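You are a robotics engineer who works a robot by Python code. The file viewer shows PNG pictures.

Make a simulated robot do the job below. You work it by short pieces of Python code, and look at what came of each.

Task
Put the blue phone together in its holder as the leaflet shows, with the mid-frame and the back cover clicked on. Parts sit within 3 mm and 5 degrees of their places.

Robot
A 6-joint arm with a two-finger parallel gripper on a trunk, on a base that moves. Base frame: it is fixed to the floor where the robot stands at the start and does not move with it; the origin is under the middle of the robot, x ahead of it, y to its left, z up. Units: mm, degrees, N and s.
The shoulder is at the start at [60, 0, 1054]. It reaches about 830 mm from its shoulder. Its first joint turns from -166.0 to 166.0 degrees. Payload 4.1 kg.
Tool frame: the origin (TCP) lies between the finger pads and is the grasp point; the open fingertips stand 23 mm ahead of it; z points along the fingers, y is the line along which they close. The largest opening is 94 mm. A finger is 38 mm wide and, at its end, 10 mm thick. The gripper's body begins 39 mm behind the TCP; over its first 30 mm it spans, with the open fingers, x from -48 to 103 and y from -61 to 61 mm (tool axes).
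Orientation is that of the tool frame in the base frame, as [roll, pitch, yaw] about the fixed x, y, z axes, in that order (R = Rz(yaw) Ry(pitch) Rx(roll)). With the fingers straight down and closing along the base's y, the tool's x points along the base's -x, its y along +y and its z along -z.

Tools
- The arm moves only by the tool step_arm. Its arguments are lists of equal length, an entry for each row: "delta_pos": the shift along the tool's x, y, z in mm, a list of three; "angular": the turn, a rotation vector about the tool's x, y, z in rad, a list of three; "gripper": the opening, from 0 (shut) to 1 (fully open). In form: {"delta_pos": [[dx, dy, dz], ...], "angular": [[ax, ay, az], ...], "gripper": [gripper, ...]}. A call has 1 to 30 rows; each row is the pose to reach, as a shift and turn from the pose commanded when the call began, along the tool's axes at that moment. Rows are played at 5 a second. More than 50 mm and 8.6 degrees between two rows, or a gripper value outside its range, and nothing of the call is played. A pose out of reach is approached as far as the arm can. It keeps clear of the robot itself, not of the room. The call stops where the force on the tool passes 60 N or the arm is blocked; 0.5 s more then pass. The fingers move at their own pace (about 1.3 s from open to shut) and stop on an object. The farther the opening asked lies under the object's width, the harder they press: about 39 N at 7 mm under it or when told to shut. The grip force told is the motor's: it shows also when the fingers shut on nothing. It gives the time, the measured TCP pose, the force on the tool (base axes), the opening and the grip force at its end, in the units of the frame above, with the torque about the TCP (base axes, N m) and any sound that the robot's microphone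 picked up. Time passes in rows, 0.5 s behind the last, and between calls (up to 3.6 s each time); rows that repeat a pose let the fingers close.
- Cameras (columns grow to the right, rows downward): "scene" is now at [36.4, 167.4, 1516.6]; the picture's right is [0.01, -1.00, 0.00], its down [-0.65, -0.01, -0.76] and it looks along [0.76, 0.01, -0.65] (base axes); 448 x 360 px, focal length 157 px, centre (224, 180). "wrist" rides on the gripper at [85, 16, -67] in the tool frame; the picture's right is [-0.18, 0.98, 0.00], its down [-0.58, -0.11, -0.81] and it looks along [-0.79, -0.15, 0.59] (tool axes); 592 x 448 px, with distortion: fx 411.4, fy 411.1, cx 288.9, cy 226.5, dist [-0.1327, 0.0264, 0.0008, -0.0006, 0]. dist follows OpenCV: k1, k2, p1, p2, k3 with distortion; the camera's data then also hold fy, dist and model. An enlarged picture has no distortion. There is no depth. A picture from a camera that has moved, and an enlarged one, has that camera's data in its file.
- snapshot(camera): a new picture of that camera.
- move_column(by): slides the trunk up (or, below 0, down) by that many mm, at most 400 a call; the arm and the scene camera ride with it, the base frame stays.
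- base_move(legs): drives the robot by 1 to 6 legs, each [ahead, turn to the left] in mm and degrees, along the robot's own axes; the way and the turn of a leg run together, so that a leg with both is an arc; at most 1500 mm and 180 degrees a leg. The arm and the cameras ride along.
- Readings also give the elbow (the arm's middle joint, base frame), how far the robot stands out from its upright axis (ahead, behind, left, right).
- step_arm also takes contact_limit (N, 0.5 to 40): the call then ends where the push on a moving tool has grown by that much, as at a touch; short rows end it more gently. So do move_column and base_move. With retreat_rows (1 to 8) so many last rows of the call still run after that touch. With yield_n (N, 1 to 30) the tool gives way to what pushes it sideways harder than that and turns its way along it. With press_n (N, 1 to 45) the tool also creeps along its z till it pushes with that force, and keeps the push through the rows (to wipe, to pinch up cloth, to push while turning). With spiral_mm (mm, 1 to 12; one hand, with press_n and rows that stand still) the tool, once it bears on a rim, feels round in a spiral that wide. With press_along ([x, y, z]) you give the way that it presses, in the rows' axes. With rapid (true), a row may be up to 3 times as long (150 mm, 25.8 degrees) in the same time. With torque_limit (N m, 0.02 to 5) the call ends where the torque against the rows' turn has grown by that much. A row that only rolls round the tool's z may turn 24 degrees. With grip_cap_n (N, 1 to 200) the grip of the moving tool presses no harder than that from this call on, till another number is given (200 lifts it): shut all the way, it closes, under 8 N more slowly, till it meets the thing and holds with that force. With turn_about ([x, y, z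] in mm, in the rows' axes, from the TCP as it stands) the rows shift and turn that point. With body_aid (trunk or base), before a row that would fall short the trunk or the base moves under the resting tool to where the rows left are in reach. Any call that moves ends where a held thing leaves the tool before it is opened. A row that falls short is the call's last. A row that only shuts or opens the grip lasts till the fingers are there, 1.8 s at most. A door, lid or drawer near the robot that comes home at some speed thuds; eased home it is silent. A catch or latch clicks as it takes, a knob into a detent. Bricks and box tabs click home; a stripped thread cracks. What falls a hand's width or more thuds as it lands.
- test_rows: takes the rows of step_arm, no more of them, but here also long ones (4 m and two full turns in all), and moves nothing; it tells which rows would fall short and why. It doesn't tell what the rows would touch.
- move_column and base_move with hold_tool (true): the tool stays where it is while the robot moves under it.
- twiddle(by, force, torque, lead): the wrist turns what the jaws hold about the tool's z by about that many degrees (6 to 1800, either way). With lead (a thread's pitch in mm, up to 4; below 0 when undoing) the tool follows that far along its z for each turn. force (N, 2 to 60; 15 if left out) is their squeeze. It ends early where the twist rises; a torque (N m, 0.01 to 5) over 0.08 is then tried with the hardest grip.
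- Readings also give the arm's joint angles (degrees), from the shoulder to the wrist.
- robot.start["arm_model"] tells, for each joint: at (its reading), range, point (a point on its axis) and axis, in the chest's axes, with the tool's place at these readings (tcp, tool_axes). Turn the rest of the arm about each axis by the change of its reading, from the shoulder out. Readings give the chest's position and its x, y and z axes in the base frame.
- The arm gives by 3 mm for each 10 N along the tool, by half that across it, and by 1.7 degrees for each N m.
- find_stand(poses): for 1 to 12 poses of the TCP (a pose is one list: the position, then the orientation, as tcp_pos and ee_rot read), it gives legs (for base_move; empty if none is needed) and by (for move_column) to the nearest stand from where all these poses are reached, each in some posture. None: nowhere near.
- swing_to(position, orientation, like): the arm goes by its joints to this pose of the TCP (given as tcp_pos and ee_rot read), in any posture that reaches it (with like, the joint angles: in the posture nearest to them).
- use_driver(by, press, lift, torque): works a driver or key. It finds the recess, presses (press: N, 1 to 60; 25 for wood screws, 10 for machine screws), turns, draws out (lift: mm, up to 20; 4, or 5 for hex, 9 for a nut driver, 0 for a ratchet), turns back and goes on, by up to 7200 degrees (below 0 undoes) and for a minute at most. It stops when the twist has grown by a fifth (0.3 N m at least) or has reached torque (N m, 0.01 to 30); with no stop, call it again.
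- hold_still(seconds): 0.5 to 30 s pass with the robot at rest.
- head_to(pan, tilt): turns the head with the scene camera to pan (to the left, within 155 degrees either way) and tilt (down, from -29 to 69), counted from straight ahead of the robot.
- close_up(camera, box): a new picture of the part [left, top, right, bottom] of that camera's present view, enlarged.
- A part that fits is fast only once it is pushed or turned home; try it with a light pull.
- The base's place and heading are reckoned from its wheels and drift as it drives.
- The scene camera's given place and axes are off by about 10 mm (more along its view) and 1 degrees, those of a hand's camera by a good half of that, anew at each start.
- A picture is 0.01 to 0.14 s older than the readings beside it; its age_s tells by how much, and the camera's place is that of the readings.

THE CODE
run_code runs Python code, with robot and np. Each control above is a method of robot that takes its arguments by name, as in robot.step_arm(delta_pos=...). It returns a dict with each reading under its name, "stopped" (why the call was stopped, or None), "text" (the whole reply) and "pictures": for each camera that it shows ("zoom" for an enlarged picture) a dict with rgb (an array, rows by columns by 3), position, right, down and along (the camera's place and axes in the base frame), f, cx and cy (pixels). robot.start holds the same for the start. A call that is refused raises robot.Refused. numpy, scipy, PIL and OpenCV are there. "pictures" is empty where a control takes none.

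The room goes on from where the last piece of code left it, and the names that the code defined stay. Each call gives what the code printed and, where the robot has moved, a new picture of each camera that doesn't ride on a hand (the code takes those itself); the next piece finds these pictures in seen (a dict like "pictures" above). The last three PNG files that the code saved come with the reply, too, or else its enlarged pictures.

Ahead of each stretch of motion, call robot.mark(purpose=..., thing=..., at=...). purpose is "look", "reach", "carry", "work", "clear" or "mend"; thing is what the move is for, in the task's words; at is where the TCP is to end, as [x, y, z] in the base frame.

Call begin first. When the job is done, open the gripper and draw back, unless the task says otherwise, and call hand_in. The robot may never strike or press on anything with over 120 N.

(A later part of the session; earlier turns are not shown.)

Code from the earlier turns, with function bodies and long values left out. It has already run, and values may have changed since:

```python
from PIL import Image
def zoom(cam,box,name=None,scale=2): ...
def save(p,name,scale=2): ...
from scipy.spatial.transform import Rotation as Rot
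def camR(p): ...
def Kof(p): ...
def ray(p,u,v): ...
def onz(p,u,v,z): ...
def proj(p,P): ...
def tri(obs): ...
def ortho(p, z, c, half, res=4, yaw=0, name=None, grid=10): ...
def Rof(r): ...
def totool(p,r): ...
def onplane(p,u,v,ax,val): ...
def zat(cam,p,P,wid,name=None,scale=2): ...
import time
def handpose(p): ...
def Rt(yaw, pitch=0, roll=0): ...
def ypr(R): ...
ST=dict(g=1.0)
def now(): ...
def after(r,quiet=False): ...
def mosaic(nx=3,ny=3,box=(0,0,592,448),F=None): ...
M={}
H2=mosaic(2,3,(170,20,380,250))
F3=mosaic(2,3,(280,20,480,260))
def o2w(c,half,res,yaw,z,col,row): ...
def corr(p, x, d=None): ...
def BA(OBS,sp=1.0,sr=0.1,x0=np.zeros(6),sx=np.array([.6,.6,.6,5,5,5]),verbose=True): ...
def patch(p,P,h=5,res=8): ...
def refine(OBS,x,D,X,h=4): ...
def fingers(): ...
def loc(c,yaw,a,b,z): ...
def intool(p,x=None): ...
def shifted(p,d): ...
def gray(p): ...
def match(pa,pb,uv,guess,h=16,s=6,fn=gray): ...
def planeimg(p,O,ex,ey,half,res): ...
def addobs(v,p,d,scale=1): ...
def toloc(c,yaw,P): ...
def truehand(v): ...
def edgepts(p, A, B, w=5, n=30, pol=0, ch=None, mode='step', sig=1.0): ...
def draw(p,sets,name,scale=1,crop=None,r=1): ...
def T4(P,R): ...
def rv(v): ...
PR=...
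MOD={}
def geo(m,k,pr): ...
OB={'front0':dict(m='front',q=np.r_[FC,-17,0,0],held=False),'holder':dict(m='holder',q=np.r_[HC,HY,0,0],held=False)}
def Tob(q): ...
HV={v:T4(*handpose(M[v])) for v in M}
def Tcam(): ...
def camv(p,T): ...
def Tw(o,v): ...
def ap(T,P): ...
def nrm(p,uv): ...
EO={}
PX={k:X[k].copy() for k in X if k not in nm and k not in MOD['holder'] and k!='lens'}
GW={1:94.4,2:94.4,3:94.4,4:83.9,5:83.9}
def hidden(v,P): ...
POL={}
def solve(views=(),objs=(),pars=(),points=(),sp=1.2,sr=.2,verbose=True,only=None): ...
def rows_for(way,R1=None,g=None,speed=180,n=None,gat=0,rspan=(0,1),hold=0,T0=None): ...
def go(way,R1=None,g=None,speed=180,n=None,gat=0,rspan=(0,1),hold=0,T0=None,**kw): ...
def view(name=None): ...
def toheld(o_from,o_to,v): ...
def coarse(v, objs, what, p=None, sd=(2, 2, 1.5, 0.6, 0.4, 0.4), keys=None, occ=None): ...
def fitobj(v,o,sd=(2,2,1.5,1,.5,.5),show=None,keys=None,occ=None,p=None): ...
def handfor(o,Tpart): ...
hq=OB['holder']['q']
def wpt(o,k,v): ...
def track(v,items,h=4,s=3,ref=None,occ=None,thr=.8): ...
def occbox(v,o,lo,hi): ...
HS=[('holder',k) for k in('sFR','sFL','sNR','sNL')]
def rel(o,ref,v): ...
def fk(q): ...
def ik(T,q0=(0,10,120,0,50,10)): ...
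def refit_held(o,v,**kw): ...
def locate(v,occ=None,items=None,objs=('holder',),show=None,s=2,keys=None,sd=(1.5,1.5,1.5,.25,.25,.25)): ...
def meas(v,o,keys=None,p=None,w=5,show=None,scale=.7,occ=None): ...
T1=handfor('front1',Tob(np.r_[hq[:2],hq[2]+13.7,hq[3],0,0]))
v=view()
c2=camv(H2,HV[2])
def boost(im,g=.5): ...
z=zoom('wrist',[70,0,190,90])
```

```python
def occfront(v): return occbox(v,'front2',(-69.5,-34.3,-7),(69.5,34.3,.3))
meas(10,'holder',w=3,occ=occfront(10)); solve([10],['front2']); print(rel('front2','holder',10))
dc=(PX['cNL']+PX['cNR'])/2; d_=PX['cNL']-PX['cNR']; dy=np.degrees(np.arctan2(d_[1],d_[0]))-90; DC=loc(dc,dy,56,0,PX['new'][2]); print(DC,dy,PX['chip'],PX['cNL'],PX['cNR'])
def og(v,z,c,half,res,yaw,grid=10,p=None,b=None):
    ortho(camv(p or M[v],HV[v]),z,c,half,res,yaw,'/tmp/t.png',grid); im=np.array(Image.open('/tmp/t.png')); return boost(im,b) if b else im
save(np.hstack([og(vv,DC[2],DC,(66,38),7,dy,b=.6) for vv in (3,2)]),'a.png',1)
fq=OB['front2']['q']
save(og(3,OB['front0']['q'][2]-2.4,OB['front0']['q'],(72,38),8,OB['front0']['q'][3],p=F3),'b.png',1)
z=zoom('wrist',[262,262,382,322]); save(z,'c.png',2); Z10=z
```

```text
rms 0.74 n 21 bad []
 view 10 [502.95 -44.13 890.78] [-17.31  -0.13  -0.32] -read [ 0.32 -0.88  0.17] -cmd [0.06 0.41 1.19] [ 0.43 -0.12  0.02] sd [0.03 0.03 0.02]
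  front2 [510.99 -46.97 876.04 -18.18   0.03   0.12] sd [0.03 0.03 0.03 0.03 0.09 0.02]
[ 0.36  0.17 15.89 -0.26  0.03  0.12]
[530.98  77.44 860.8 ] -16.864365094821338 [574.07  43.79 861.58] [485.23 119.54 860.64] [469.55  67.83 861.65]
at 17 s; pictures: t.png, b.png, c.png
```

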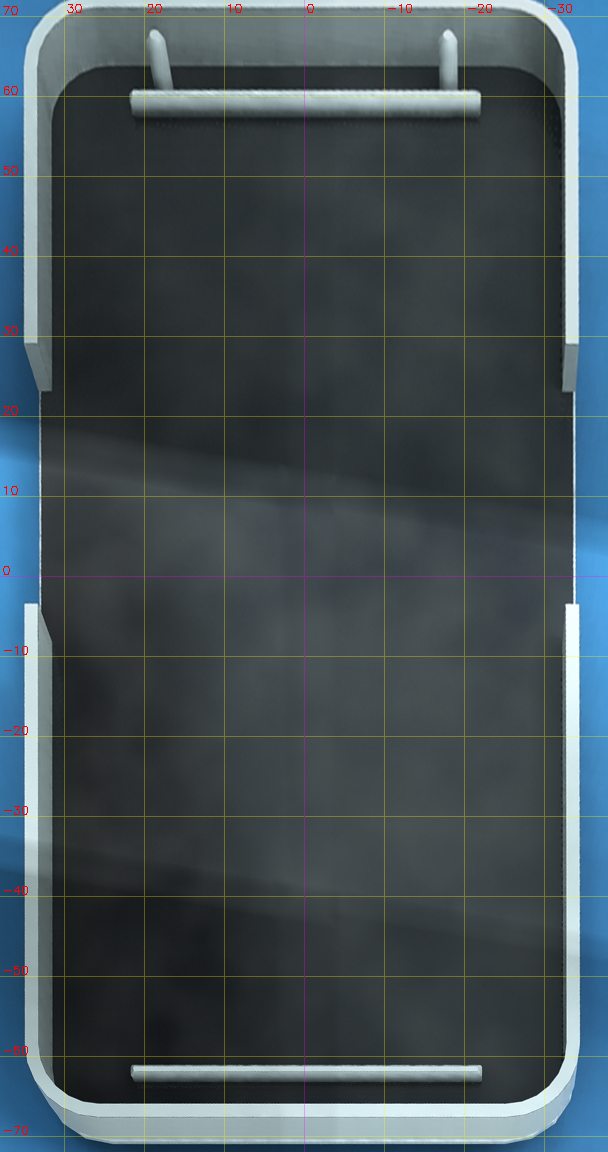

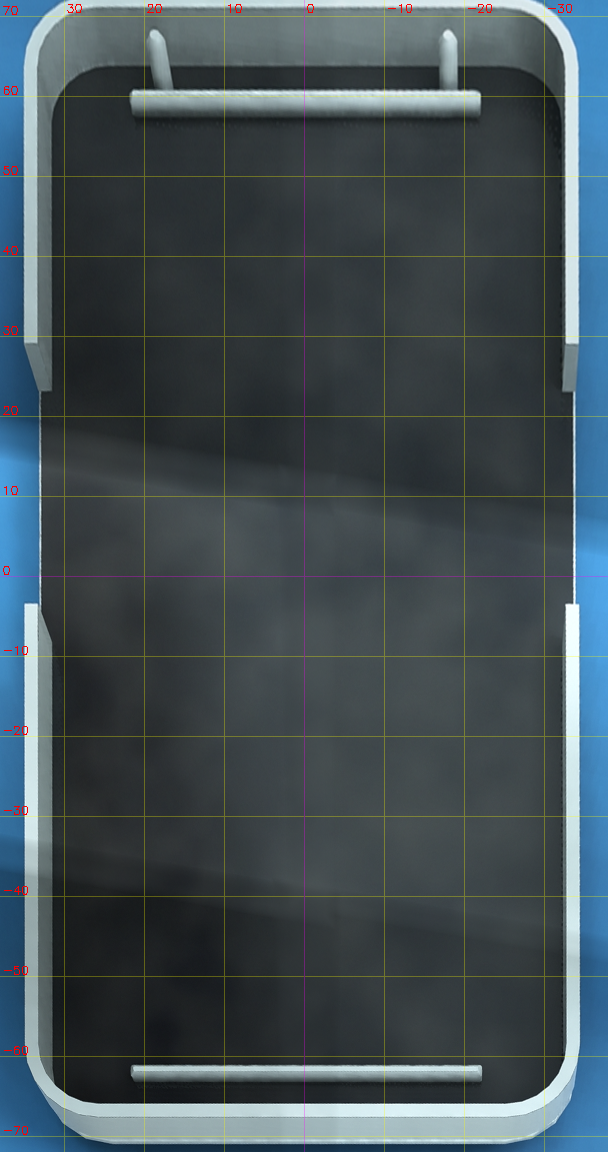

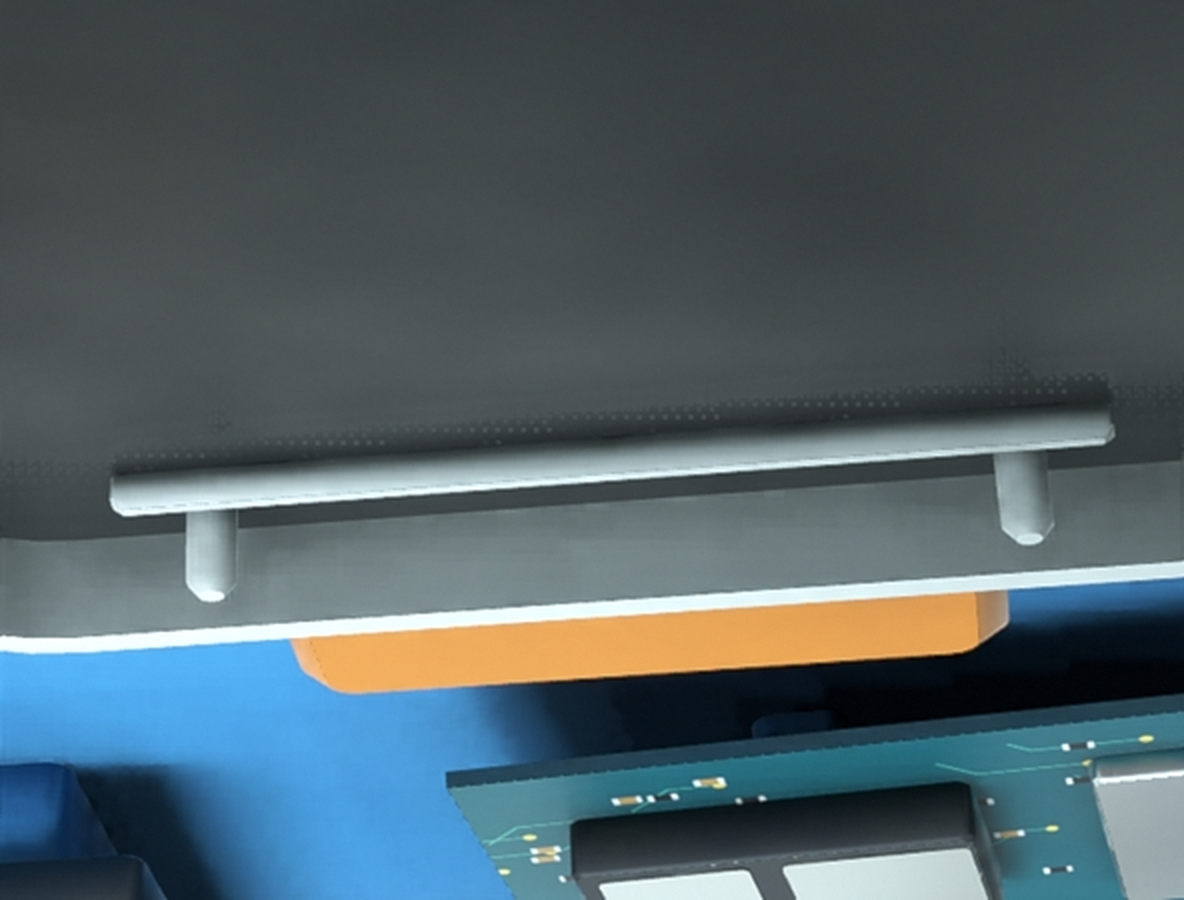

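```python
def og(v,z,c,half,res,yaw,grid=10,p=None,b=None):
    ortho(camv(p or M[v],HV[v]),z,c,half,res,yaw,'/tmp/t.bmp',grid); im=np.array(Image.open('/tmp/t.bmp')); return boost(im,b) if b else im
DC[2]=861.2
save(np.hstack([og(vv,DC[2],DC,(66,38),7,-16,b=.6) for vv in (3,2)]),'a.png',1)
save(np.hstack([og(vv,859.6,(657,-72),(38,40),7.5,-11.5,b=.7) for vv in (1,2)]),'b.png',1.2)
save(np.hstack([og(vv,859.6,(657,-72),(38,40),7.5,-11.5,b=.7) for vv in (7,3)]),'c.png',1.2)
```

```text
at 17 s; pictures: a.png, b.png, c.png
```

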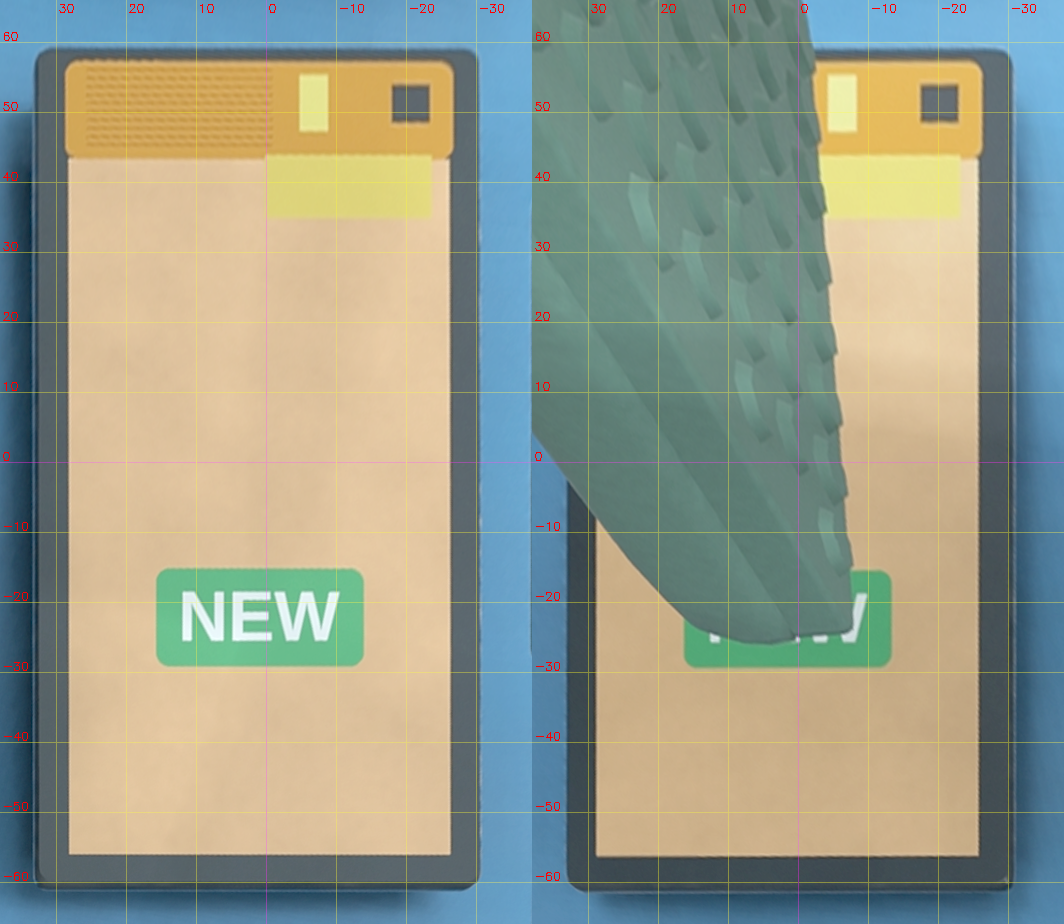

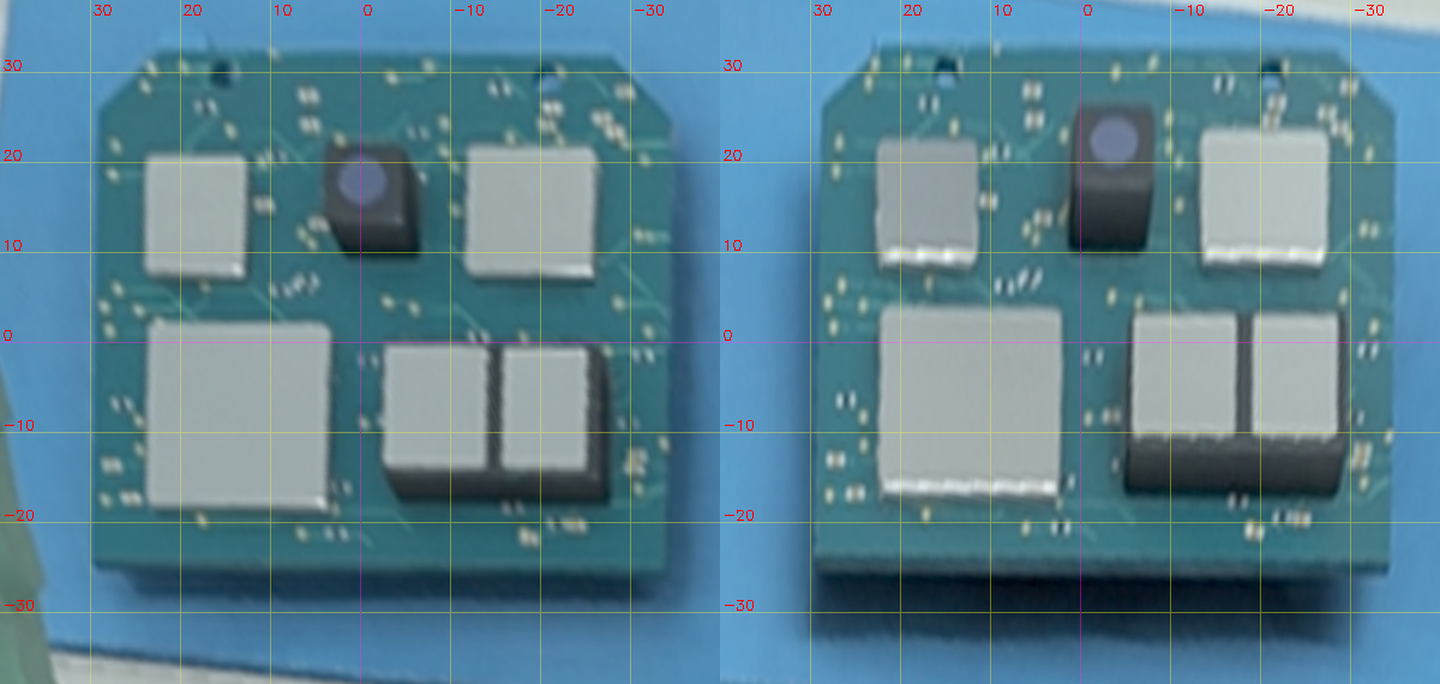

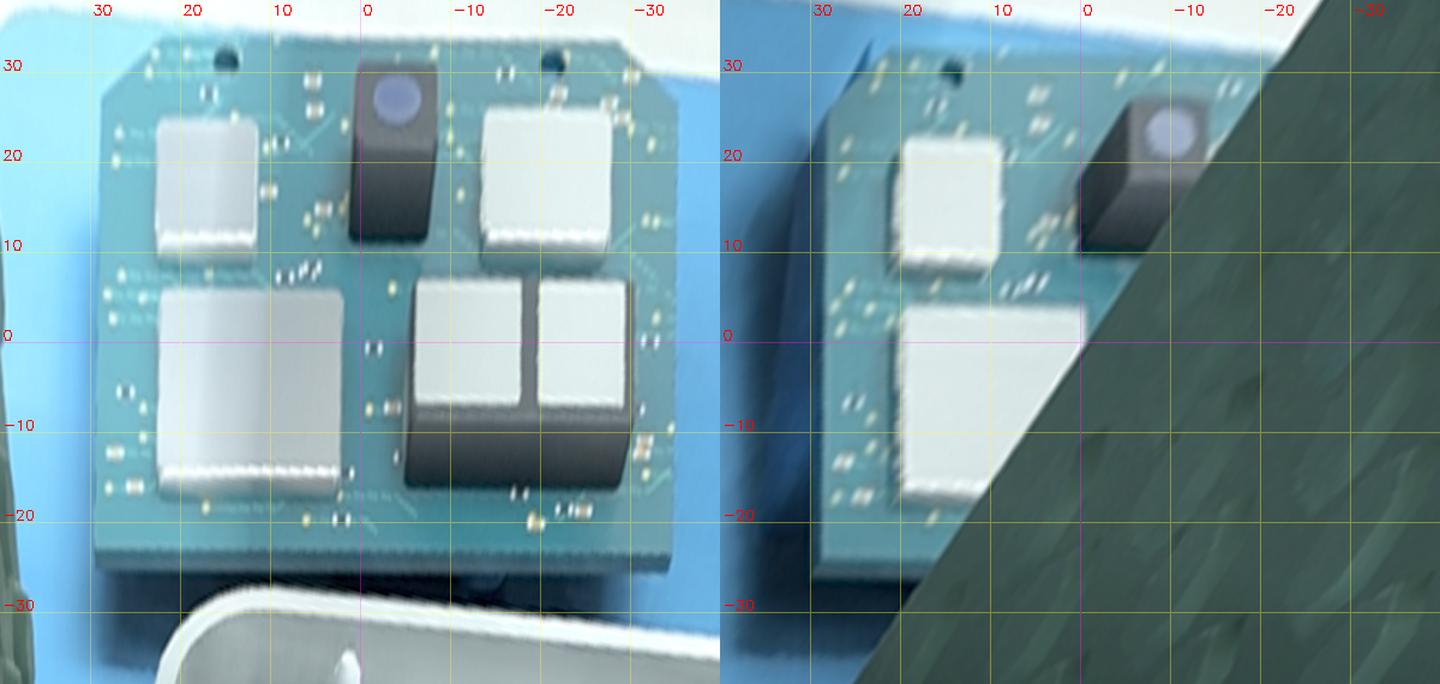

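```python
PR.update(dcW=27.25,dc0=-55.2,dc1=58.2,dn0=-28.3,dn1=-14.5,dnL=14.4,dnR=-15.1,dy0=35.7,dk0=49.3,dk1=54.7,dkL=-19.2,dkR=-24.6,dFe=59.8,dSi=31.5,dT=2.,dNe=-59.8)
MOD['disp']=dict(cL='(-53,dcW,0),(42,dcW,0)',cR='(-53,-dcW,0),(42,-dcW,0)',cN='(dc0,-25,0),(dc0,25,0)',cF='(dc1,-24,0),(dc1,24,0)',
 n0='(dn0,-12,0),(dn0,12,0)',n1='(dn1,-12,0),(dn1,12,0)',nL='(-26,dnL,0),(-17,dnL,0)',nR='(-26,dnR,0),(-17,dnR,0)',
 k0='(dk0,-24,0),(dk0,-19.8,0)',k1='(dk1,-24,0),(dk1,-19.8,0)',kL='(50,dkL,0),(54,dkL,0)',kR='(50,dkR,0),(54,dkR,0)')
for k,d_ in dict(cL=(0,-1,0),cR=(0,1,0),cN=(1,0,0),cF=(-1,0,0),n0=(-1,0,0),n1=(1,0,0),nL=(0,1,0),nR=(0,-1,0),k0=(-1,0,0),k1=(1,0,0),kL=(0,1,0),kR=(0,-1,0)).items(): POL['disp',k]=d_
OB['disp0']=dict(m='disp',held=False,q=np.r_[loc(DC,-16,-0.8,1.3,861.2),-16,0,0])
for vv in (1,2,3,4,5,7,8,9,10): print(vv,meas(vv,'disp0',w=7))
for k in [k for k in EO if k[2] in('cNL','cNR')]: del EO[k]
PX.pop('cNL');PX.pop('cNR')
DP=['dcW','dc1','dn0','dn1','dnL','dnR','dk0','dk1','dkL','dkR']
HP=['hA','hB','pW','pL','pz','gz','gA','gl','gE']
solve(objs=['disp0'],pars=DP,verbose=False)
for vv in (1,2,3,4,5,7,8,9,10): meas(vv,'disp0',w=5)
t0=time.time(); solve([1,2,3,4,5,7,8,9,10],['front0','front2','holder','disp0'],DP+HP,list(PX)); print(time.time()-t0); print(rel('front2','holder',10))
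dq=OB['disp0']['q']
save(np.hstack([og(vv,dq[2],loc(dq,dq[3],a_,b_,0),(10,10),20,dq[3],2,b=.5) for vv,a_,b_ in ((3,55,26),(3,55,-26),(4,55,26))]),'a.png',1)
save(np.hstack([og(vv,dq[2],loc(dq,dq[3],a_,b_,0),(10,10),20,dq[3],2,b=.5) for vv,a_,b_ in ((3,-55,26),(3,-55,-26),(5,-55,26))]),'b.png',1)
```

```text
1 ['cL', 'cR', 'cF', 'n1', 'nR']
2 ['cL', 'cR', 'cN', 'cF', 'n0', 'nR', 'k0', 'k1']
3 ['cL', 'cR', 'cN', 'cF', 'n0', 'n1', 'nL', 'nR', 'k0', 'k1']
4 ['cL', 'cR', 'cN', 'n0', 'n1', 'nL', 'nR']
5 ['cL', 'cR', 'cN', 'n0', 'n1', 'nL']
7 ['cR', 'cF', 'k0', 'k1', 'kL', 'kR']
8 ['cR', 'cF', 'k0', 'k1', 'kL', 'kR']
9 ['cR', 'cF', 'k0', 'k1', 'kR']
10 ['cR', 'cF', 'k0', 'k1', 'kR']
rms 0.83 n 207 bad [(3, 'front0', 'Rin', [-6.9, -6.9]), (9, 'holder', 'gNR', [-5.0, 1.4])]
 view 1 [ 365.91 -196.94 1162.44] [-0.14 -0.08  0.02] -read [-0.91  0.33 -0.06] -cmd [-0.91  0.33 -0.06] [ 0.11 -0.08  0.02] sd [0.68 0.7  0.67]
 view 2 [411.35  -2.16 996.94] [-11.71  -0.06   0.08] -read [-0.25  0.52  0.  ] -cmd [-0.65  2.84 -3.06] [ 0.29 -0.06  0.08] sd [0.43 0.48 0.43]
 view 3 [487.74 150.18 947.11] [-16.37  -0.15  -0.15] -read [0.03 1.08 0.01] -cmd [-5.51  3.01 -0.77] [ 0.42 -0.25 -0.06] sd [0.45 0.48 0.43]
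 view 4 [553.61 163.98 913.81] [-17.43   0.16  -0.13] -read [ 0.97 -0.83 -0.16] -cmd [-3.22  2.09 -2.22] [-0.01 -0.04 -0.23] sd [0.46 0.49 0.43]
 view 5 [549.47 165.27 883.33] [-16.93   0.13   0.38] -read [-0.19  1.24  0.25] -cmd [-2.68  0.75  0.13] [0.06 0.16 0.23] sd [0.46 0.49 0.43]
 view 7 [499.44 -44.03 901.36] [-17.87  -0.06  -0.33] -read [-0.12 -0.23 -0.54] -cmd [-3.56  0.63 -0.64] [ 0.13  0.19 -0.05] sd [0.43 0.46 0.42]
 view 8 [503.51 -44.26 898.14] [-17.86  -0.13  -0.34] -read [-0.34 -1.46 -0.09] -cmd [-2.89  0.77 -0.34] [ 0.04  0.2  -0.1 ] sd [0.43 0.46 0.42]
 view 9 [503.4  -44.13 892.94] [-17.89  -0.13  -0.35] -read [ 0.16 -0.01  0.96] -cmd [ 0.16 -0.01  0.96] [ 0.01 -0.04  0.  ] sd [0.43 0.46 0.42]
 view 10 [503.32 -43.99 890.34] [-17.36  -0.04  -0.34] -read [ 0.68 -0.74 -0.27] -cmd [0.43 0.55 0.75] [ 0.38 -0.03  0.  ] sd [0.43 0.46 0.42]
  front0 [558.24 163.12 865.54 -17.04  -0.     0.  ] sd [0.46 0.49 0.43 0.07 0.02 0.02]
  front2 [511.37 -46.85 875.61 -18.23   0.01   0.04] sd [0.43 0.46 0.42 0.07 0.09 0.04]
  holder [511.   -46.9  859.81 -17.95   0.     0.  ] sd [0.45 0.47 0.45 0.07 0.02 0.02]
  disp0 [530.5   79.33 861.25 -15.99   0.01  -0.01] sd [0.43 0.46 0.44 0.07 0.02 0.02]
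  {'dcW': 27.32, 'dc1': 58.42, 'dn0': -28.27, 'dn1': -14.3, 'dnL': 14.81, 'dnR': -14.89, 'dk0': 49.69, 'dk1': 55.07, 'dkL': -19.08, 'dkR': -24.49, 'hA': 83.03, 'hB': 43.97, 'pW': 51.89, 'pL': 91.99, 'pz': 0.56, 'gz': 13.1, 'gA': 45.91, 'gl': 5.6, 'gE': 82.18}
4.46996808052063
[ 0.33  0.17 15.8  -0.28  0.01  0.03]
at 17 s; pictures: a.png, b.png
```

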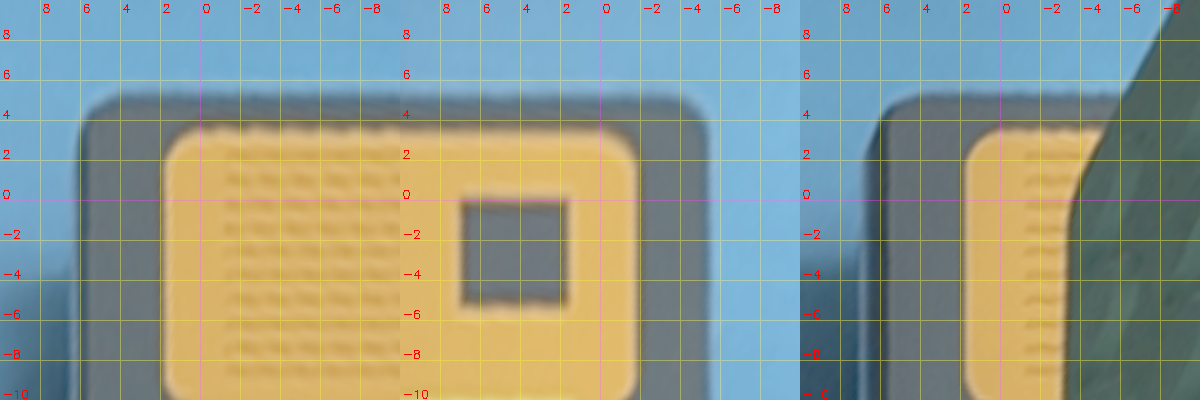

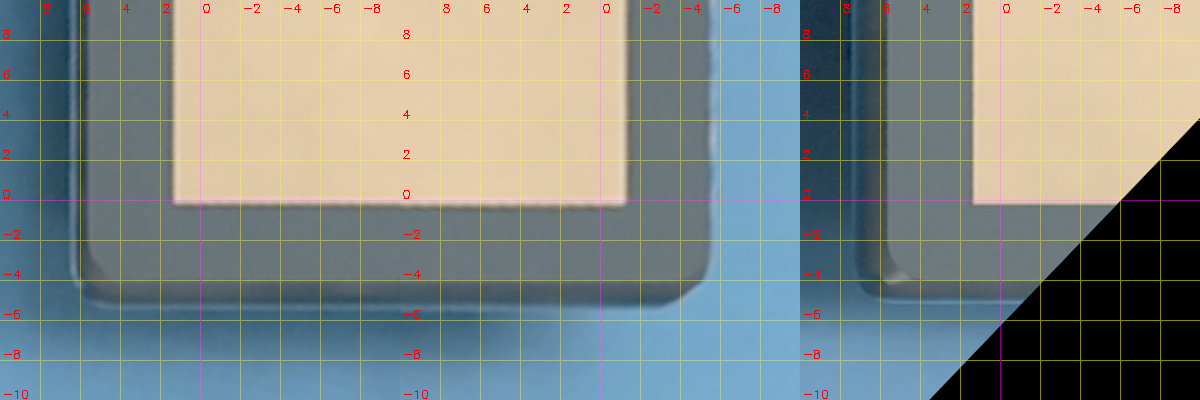

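```python
EO.pop((3,'front0','Rin'),None);EO.pop((9,'holder','gNR'),None)
ST['T']=HV[10].copy()
def cornerpose(C,yaw,pitch):
    R=Rt(yaw,pitch); return T4(np.array(C)-R@[-19,0,23],R)
def corners(o,v):
    g=GW[v]/2; return ap(np.linalg.inv(Tw(o,v))@HV[v],[[-19,g,23],[-19,-g,23],[19,g,23],[19,-g,23]])
dq=OB['disp0']['q']
Tg=cornerpose(loc(dq,dq[3],16.5,0,dq[2]-2.5),dq[3],-15); Th=Tg.copy(); Th[2,3]+=7
P0=ST['T'][:3,3]; way=[P0+[0,0,42],Th[:3,3]+[0,0,35],Th[:3,3]]
rw=rows_for(way,Th[:3,:3],76/94.4,150,rspan=(.25,.85),gat=.4); print(robot.test_rows(**rw)['text'])
def tipsz(rw):
    return np.array([ap(ST['T']@T4(p_,Rot.from_rotvec(a_).as_matrix()),[[-19,0,23],[19,0,23]]) for p_,a_ in zip(rw['delta_pos'],rw['angular'])])
print(toloc(hq,hq[3],tipsz(rw)).reshape(-1,6))
robot.mark(purpose='reach',thing='new display',at=Tg[:3,3].tolist())
go(way,Th[:3,:3],76/94.4,150,rspan=(.25,.85),gat=.4)
v=view(); locate(v,objs=('disp0',),show='a.png',items=[(None,k) for k in PX]+HS); print(corners('disp0',v))
```

```text
every row is in reach
[[ 11.12   0.7  873.44 -26.88   0.32 873.46]
 [ 11.05   1.79 889.72 -26.94   1.41 889.75]
 [  9.66  18.79 903.93 -28.34  18.37 904.48]
 [  6.69  46.69 906.09 -31.23  46.1  908.57]
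 [  3.09  76.29 904.14 -34.56  75.47 909.25]
 [ -0.46 104.17 899.54 -37.66 103.12 907.22]
 [ -3.02 124.43 887.98 -39.8  123.23 897.43]
 [ -3.46 126.9  871.86 -40.14 125.66 881.7 ]
 [ -3.46 126.9  865.75 -40.14 125.66 875.59]]
t: 19.3 | tcp_pos: [534.2, 75.2, 893.1] | ee_rot: [-179.8, -15.3, 163.7] | contact_force: [-0.4, -0.1, 0.4] | torque: [-0.02, 0.04, 0.0] | grip_width: 76.3 | grip_force: 0.0
   hand [534.84  73.32 892.51] [-16.41 -15.32   0.03]
   rows 9 stopped None read-cmd [ 0.02 -4.12  0.38] [-0.04 -0.35  0.03]
coarse (array([-0.67,  1.76, -0.3 ,  0.07,  0.09,  0.01]), 0.57, 21)
[('chip', 0.99, [0.0, -0.0]), ('new', 0.99, [-0.0, -0.0]), ('pad', 0.99, [0.1, -0.0])]
rms 0.65 n 15 bad []
 view 11 [534.19  75.1  892.26] [-16.35 -15.42   0.06] -read [-0.65  1.78 -0.25] -cmd [-0.64 -2.34  0.13] [ 0.02 -0.46  0.06] sd [0.02 0.04 0.03]
[[ 17.16  35.05   3.82]
 [ 16.66 -41.25   3.74]
 [-19.47  35.28  13.93]
 [-19.97 -41.02  13.86]]
at 19 s; pictures: scene, a.png
```

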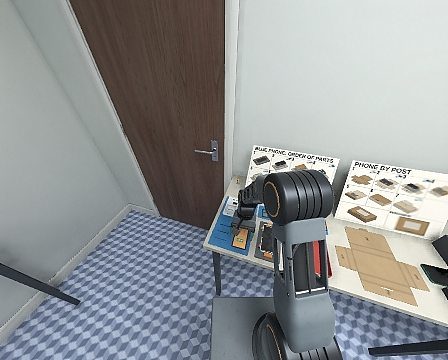

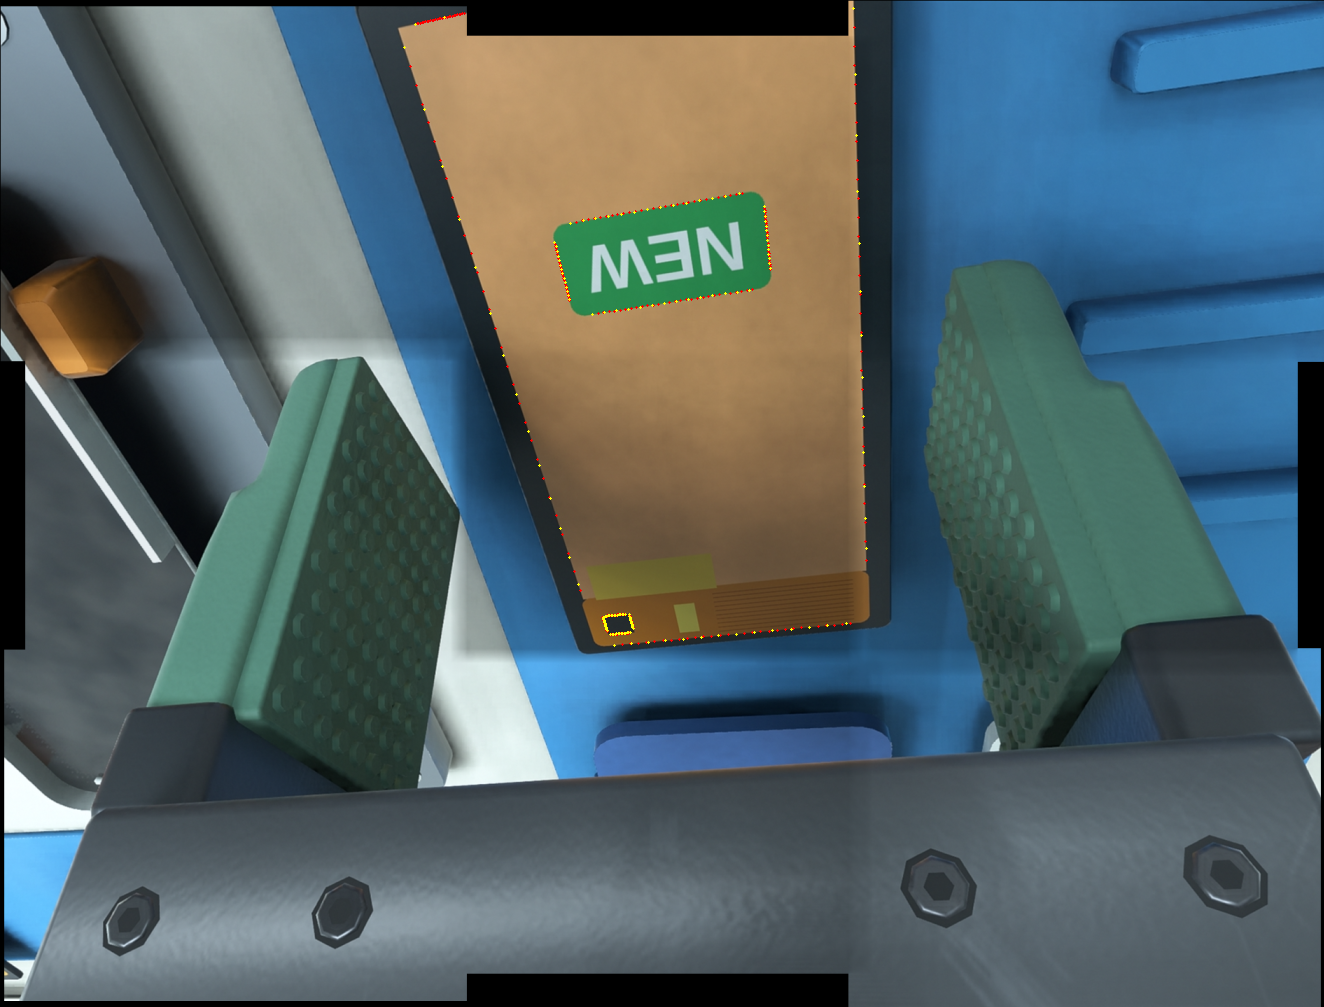

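```python
go([Tg[:3,3]+[0,0,4],Tg[:3,3]],Tg[:3,:3],n=4)
v=view(); locate(v,objs=('disp0',),items=[(None,k) for k in PX]); print(corners('disp0',v))
```

```text
t: 20.5 | tcp_pos: [535.3, 79.6, 886.0] | ee_rot: [179.8, -14.9, 164.2] | contact_force: [-0.6, -0.7, 0.5] | torque: [-0.03, -0.01, -0.03] | grip_width: 76.3 | grip_force: 0.1
   hand [534.19  79.73 885.54] [-15.71 -14.91   0.19]
   rows 4 stopped None read-cmd [-0.94 -0.78 -0.21] [ 0.3  -0.36  0.25]
coarse (array([ 0.5 , -0.23,  0.21, -0.06,  0.03,  0.04]), 0.52, 22)
[('chip', 0.95, [-0.1, 0.1]), ('new', 0.99, [-0.0, -0.1]), ('pad', 0.92, [0.1, -0.0])]
rms 0.83 n 15 bad []
 view 12 [534.67  79.51 885.78] [-15.81 -14.95   0.18] -read [ 0.48 -0.22  0.24] -cmd [-0.45 -1.    0.03] [ 0.21 -0.41  0.25] sd [0.02 0.03 0.03]
[[ 16.29  39.59  -2.49]
 [ 16.47 -36.71  -2.71]
 [-20.42  39.48   7.32]
 [-20.24 -36.82   7.1 ]]
at 21 s; pictures: scene, 205_zoom.png, 206_zoom.png, 207_zoom.png
```

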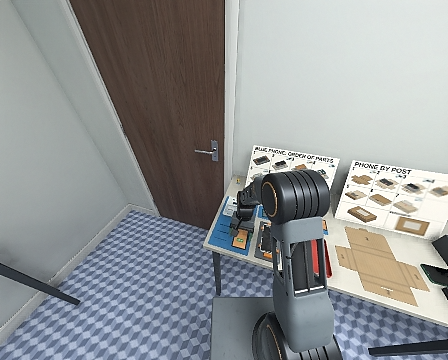

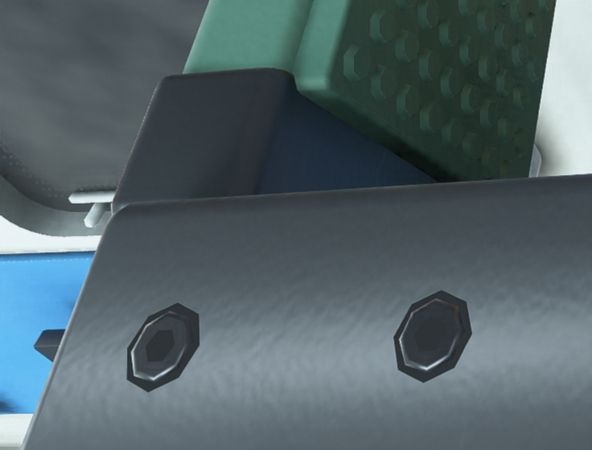

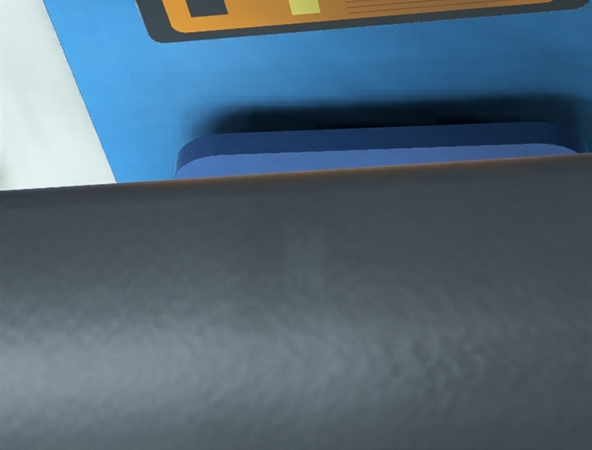

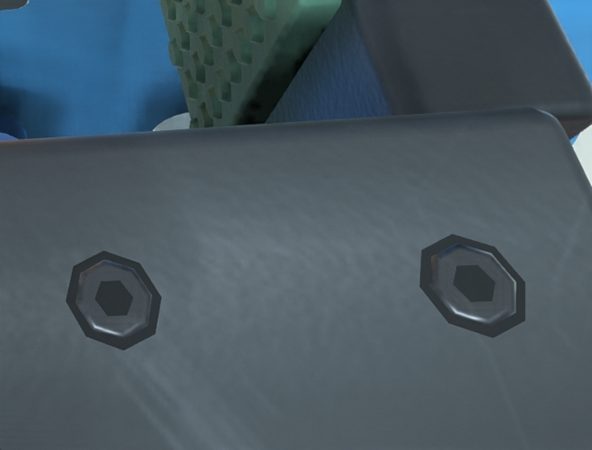

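```python
P0=ST['T'][:3,3]
go([loc(P0,dq[3],0,-.8,P0[2])],None,g=60.2/94.4,n=2,hold=2)
v=view(); toheld('disp0','disp1',v); print(OB['disp1']['q']); OB['disp1']['tilt']=1000; OB['disp1']['q'][1]=0
fitobj(v,'disp1',show='a.png'); print(corners('disp1',v))
```

```text
t: 22.5 | tcp_pos: [535.3, 79.8, 885.9] | ee_rot: [179.8, -14.9, 164.2] | contact_force: [0.2, -0.2, 0.5] | mean force: [-0.14, -0.63, 0.3] | torque: [0.0, 0.03, 0.0] | grip_width: 62.8 | grip_force: 17.3
   hand [534.2   79.93 885.34] [-15.71 -14.9    0.18]
   rows 4 stopped None read-cmd [-0.71  0.18 -0.41] [ 0.3  -0.36  0.25]
[  2.92  -1.66 -24.15  -0.27  -0.11 -14.92]
coarse (array([-0.59,  0.06, -0.48,  0.74, -0.21, -0.06]), 0.52, 22)
rms 0.8 n 12 bad []
  disp1 [  2.32   0.06 -24.6    0.52  -0.34 -14.96] sd [0.02 0.01 0.03 0.03 0.07 0.03]
[[ 16.85  31.18  -2.65]
 [ 16.2  -31.62  -2.87]
 [-19.86  31.52   7.16]
 [-20.51 -31.28   6.94]]
at 23 s; pictures: scene, a.png
```

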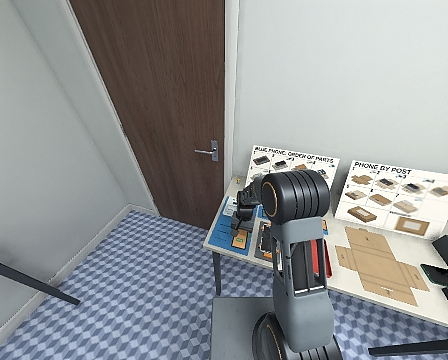

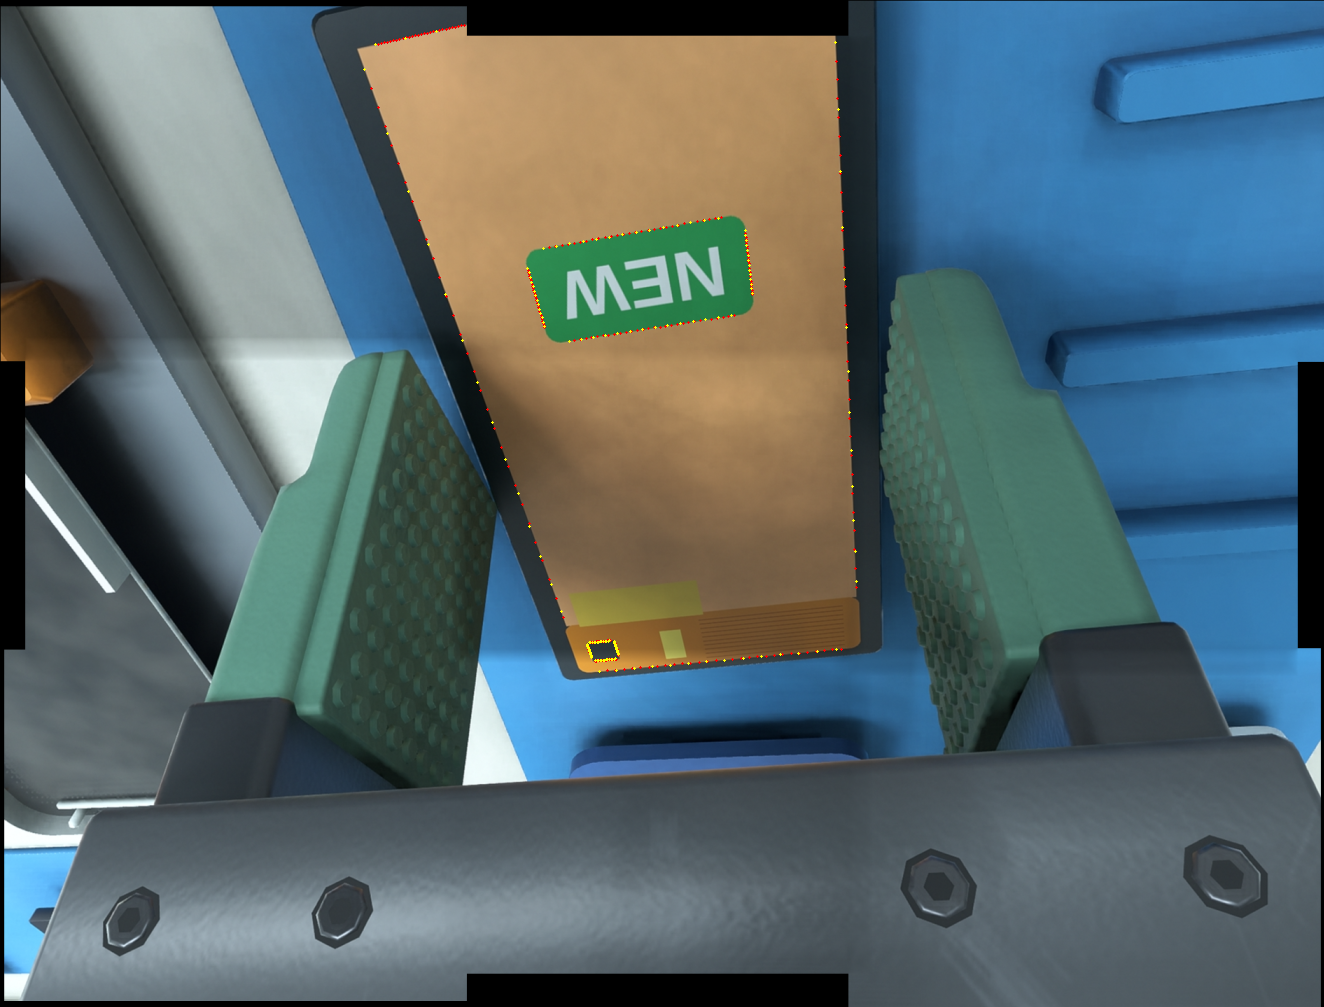

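```python
fq=OB['front2']['q']
def infront(a,b,z,yaw=0,ry=0): return Tob(np.r_[fq[:4],0,0])@Tob(np.array([a,b,z,yaw,0,ry]))
Tt=handfor('disp1',infront(-.5,0,8)); P0=ST['T'][:3,3]
robot.mark(purpose='carry',thing='new display into the front frame',at=handfor('disp1',infront(-.5,0,-2))[:3,3].tolist())
way=[P0+[0,0,50],Tt[:3,3]+[0,0,22],Tt[:3,3]]
go(way,Tt[:3,:3],speed=110,rspan=(.2,.8))
v=view(); refit_held('disp1',v,sd=(1,.5,1,.5,.5,2))
oc=occbox(v,'disp1',(-60,-32.3,-2),(61,32.3,.3)); of=occfront(v)
print(coarse(v,['front2','holder'],'view',occ=oc,keys={'holder':['pL','pR','gNL','gNR','gFL','gFR','gF']}))
HK=['pL','pR','gNL','gNR','gFL','gFR','gF']
for k in('chip','new','pad'): 
    PX.pop(k)
    for kk in [kk for kk in EO if kk[1] is None and kk[2]==k]: del EO[kk]
locate(v,oc,objs=('front2','holder'),keys={'holder':HK},show='a.png'); print(rel('disp1','front2',v)); print(corners('front2',v))
```

```text
t: 25.4 | tcp_pos: [516.0, -48.8, 909.8] | ee_rot: [179.9, -14.7, 161.1] | contact_force: [0.0, 1.0, -0.7] | torque: [-0.02, -0.02, -0.04] | grip_width: 62.8 | grip_force: 17.2
   hand [516.39 -49.1  910.07] [-18.89 -14.62   0.17]
   rows 13 stopped None read-cmd [ 1.58 -0.98  1.03] [ 0.17 -0.03  0.19]
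coarse (array([ 0.41,  0.01, -1.57, -0.26, -0.12, -6.99]), 0.39, 22)
rms 0.9 n 12 bad []
  disp1 [  2.95   0.1  -26.66   0.28  -0.38 -22.82] sd [0.02 0.01 0.03 0.04 0.08 0.03]
(array([-1.12,  0.03, -1.  , -0.01, -0.01,  0.03]), 0.55, 8)
coarse (array([-0.01, -0.05,  0.03, -0.01,  0.04,  0.02]), 0.52, 11)
[]
rms 1.54 n 21 bad [(14, 'front2', 'Lof', [0.2, -7.3]), (14, 'holder', 'pR', [3.9, -0.1])]
 view 14 [515.48 -49.07 908.88] [-18.96 -14.96   0.04] -read [-0.92  0.03 -1.19] -cmd [ 0.67 -0.95 -0.16] [ 0.1  -0.38  0.06] sd [0.06 0.03 0.07]
[ 0.55 -0.65  6.75 -0.37 -0.27 -7.89]
[[ 17.41  30.43   6.16]
 [ 16.6  -32.36   6.13]
 [-19.31  30.9   15.95]
 [-20.12 -31.89  15.92]]
at 25 s; pictures: scene, a.png
```

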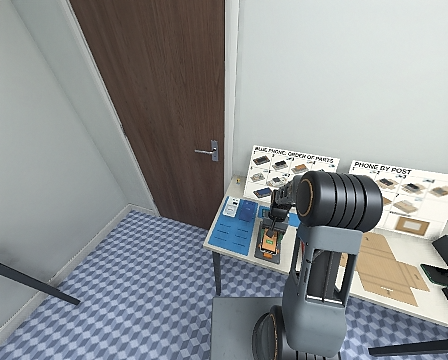

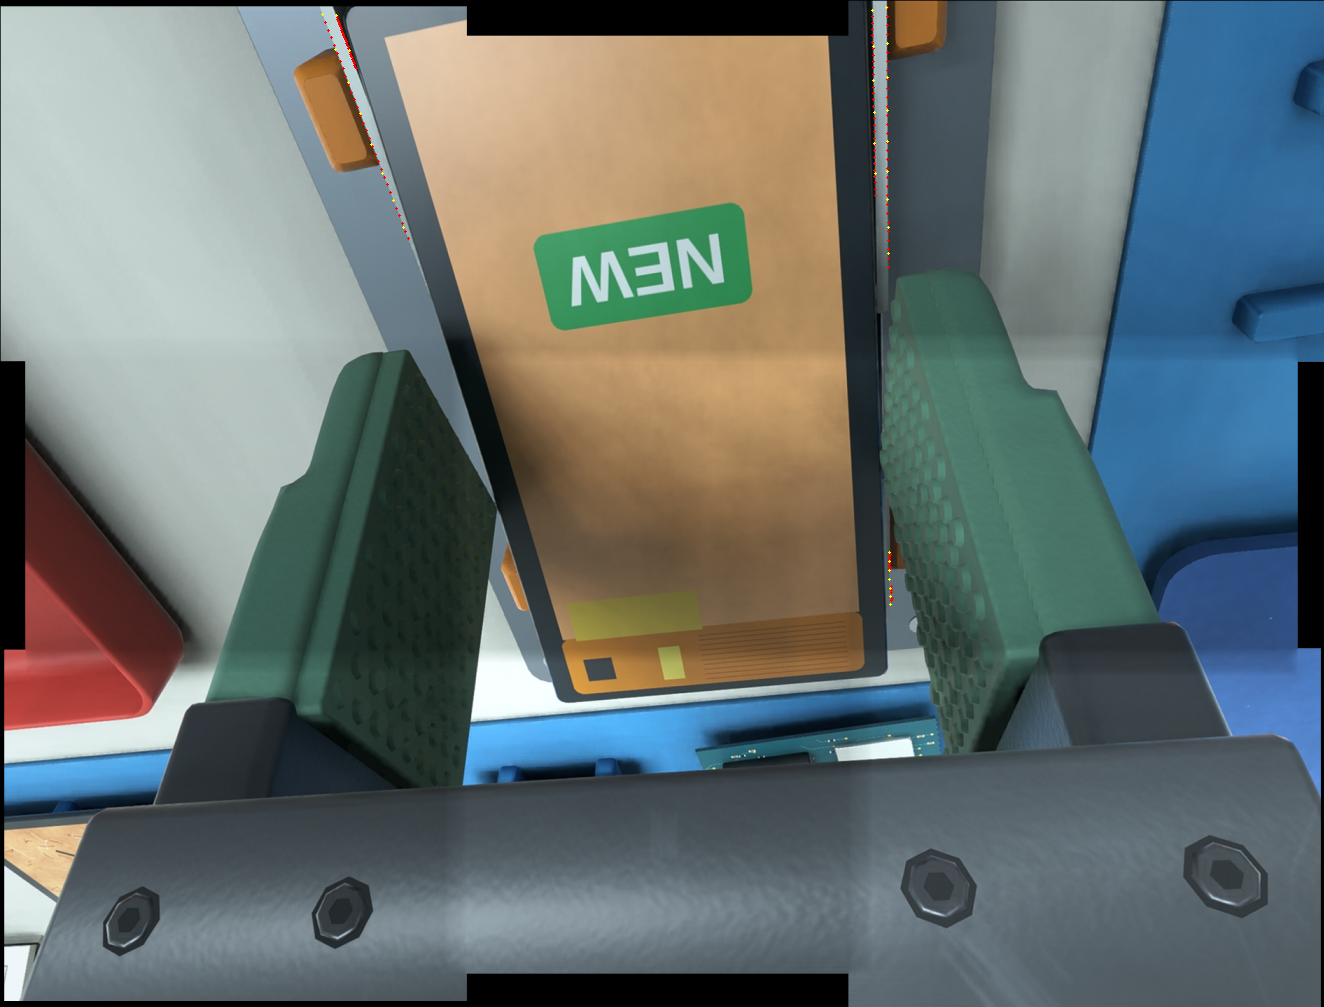

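```python
def nudge(da=0,db=0,dz=0,dyaw=0,about=None,dpitch=0,droll=0,n=3,**kw):
    T=ST['T']; yw=fq[3]; C=T[:3,3] if about is None else np.array(about)
    Rz=rv([0,0,yw]); Rd=Rz@rv([droll,-dpitch,dyaw])@Rz.T
    return go([C+Rd@(T[:3,3]-C)+Rz@[da,db,dz]],Rd@T[:3,:3],n=n,**kw)
def check_disp():
    v=view(); refit_held('disp1',v,sd=(1,.5,1,.5,.5,2.5))
    oc=occbox(v,'disp1',(-60,-32.5,-2),(61,32.5,.3))
    locate(v,oc,objs=('front2','holder'),keys={'holder':HK},show='a.png'); print(rel('disp1','front2',v)); print(corners('front2',v)[:2])
    print(ap(np.linalg.inv(Tw('front2',v))@Tw('disp1',v),[[-59.45,31.8,-1.6],[-59.45,-31.8,-1.6],[60.55,31.8,-1.6],[60.55,-31.8,-1.6]])); return v
nudge(-.9,.7,-3.2,.37,about=Tw('disp1',v)[:3,3])
v=check_disp()
```

```text
t: 26.3 | tcp_pos: [515.5, -47.3, 907.2] | ee_rot: [179.9, -14.7, 161.5] | contact_force: [-0.4, -0.1, -1.3] | torque: [0.01, -0.01, 0.0] | grip_width: 62.8 | grip_force: 17.0
   hand [514.23 -48.25 906.89] [-18.57 -14.52   0.15]
   rows 3 stopped None read-cmd [ 0.03 -1.09  1.06] [0.12 0.07 0.18]
coarse (array([-0.04, -0.  ,  0.09,  0.02, -0.05,  0.39]), 0.5, 22)
rms 0.91 n 12 bad []
  disp1 [  2.91   0.1  -26.57   0.3   -0.38 -22.45] sd [0.02 0.01 0.03 0.04 0.08 0.03]
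coarse (array([-0.06,  0.45, -0.2 ,  0.14,  0.03,  0.12]), 0.55, 14)
[]
rms 1.2 n 22 bad []
 view 15 [514.18 -47.77 906.69] [-18.4  -14.67   0.14] -read [-0.05  0.47 -0.2 ] -cmd [-0.02 -0.61  0.86] [ 0.29 -0.08  0.17] sd [0.02 0.03 0.03]
[-0.96  0.18  4.64  0.18 -0.16 -7.82]
[[ 15.62  31.42   4.09]
 [ 15.39 -31.38   3.95]]
[[-59.74  31.77  -5.13]
 [-59.54 -31.83  -4.94]
 [ 59.14  32.18  11.19]
 [ 59.34 -31.42  11.38]]
at 26 s; pictures: scene, a.png
```

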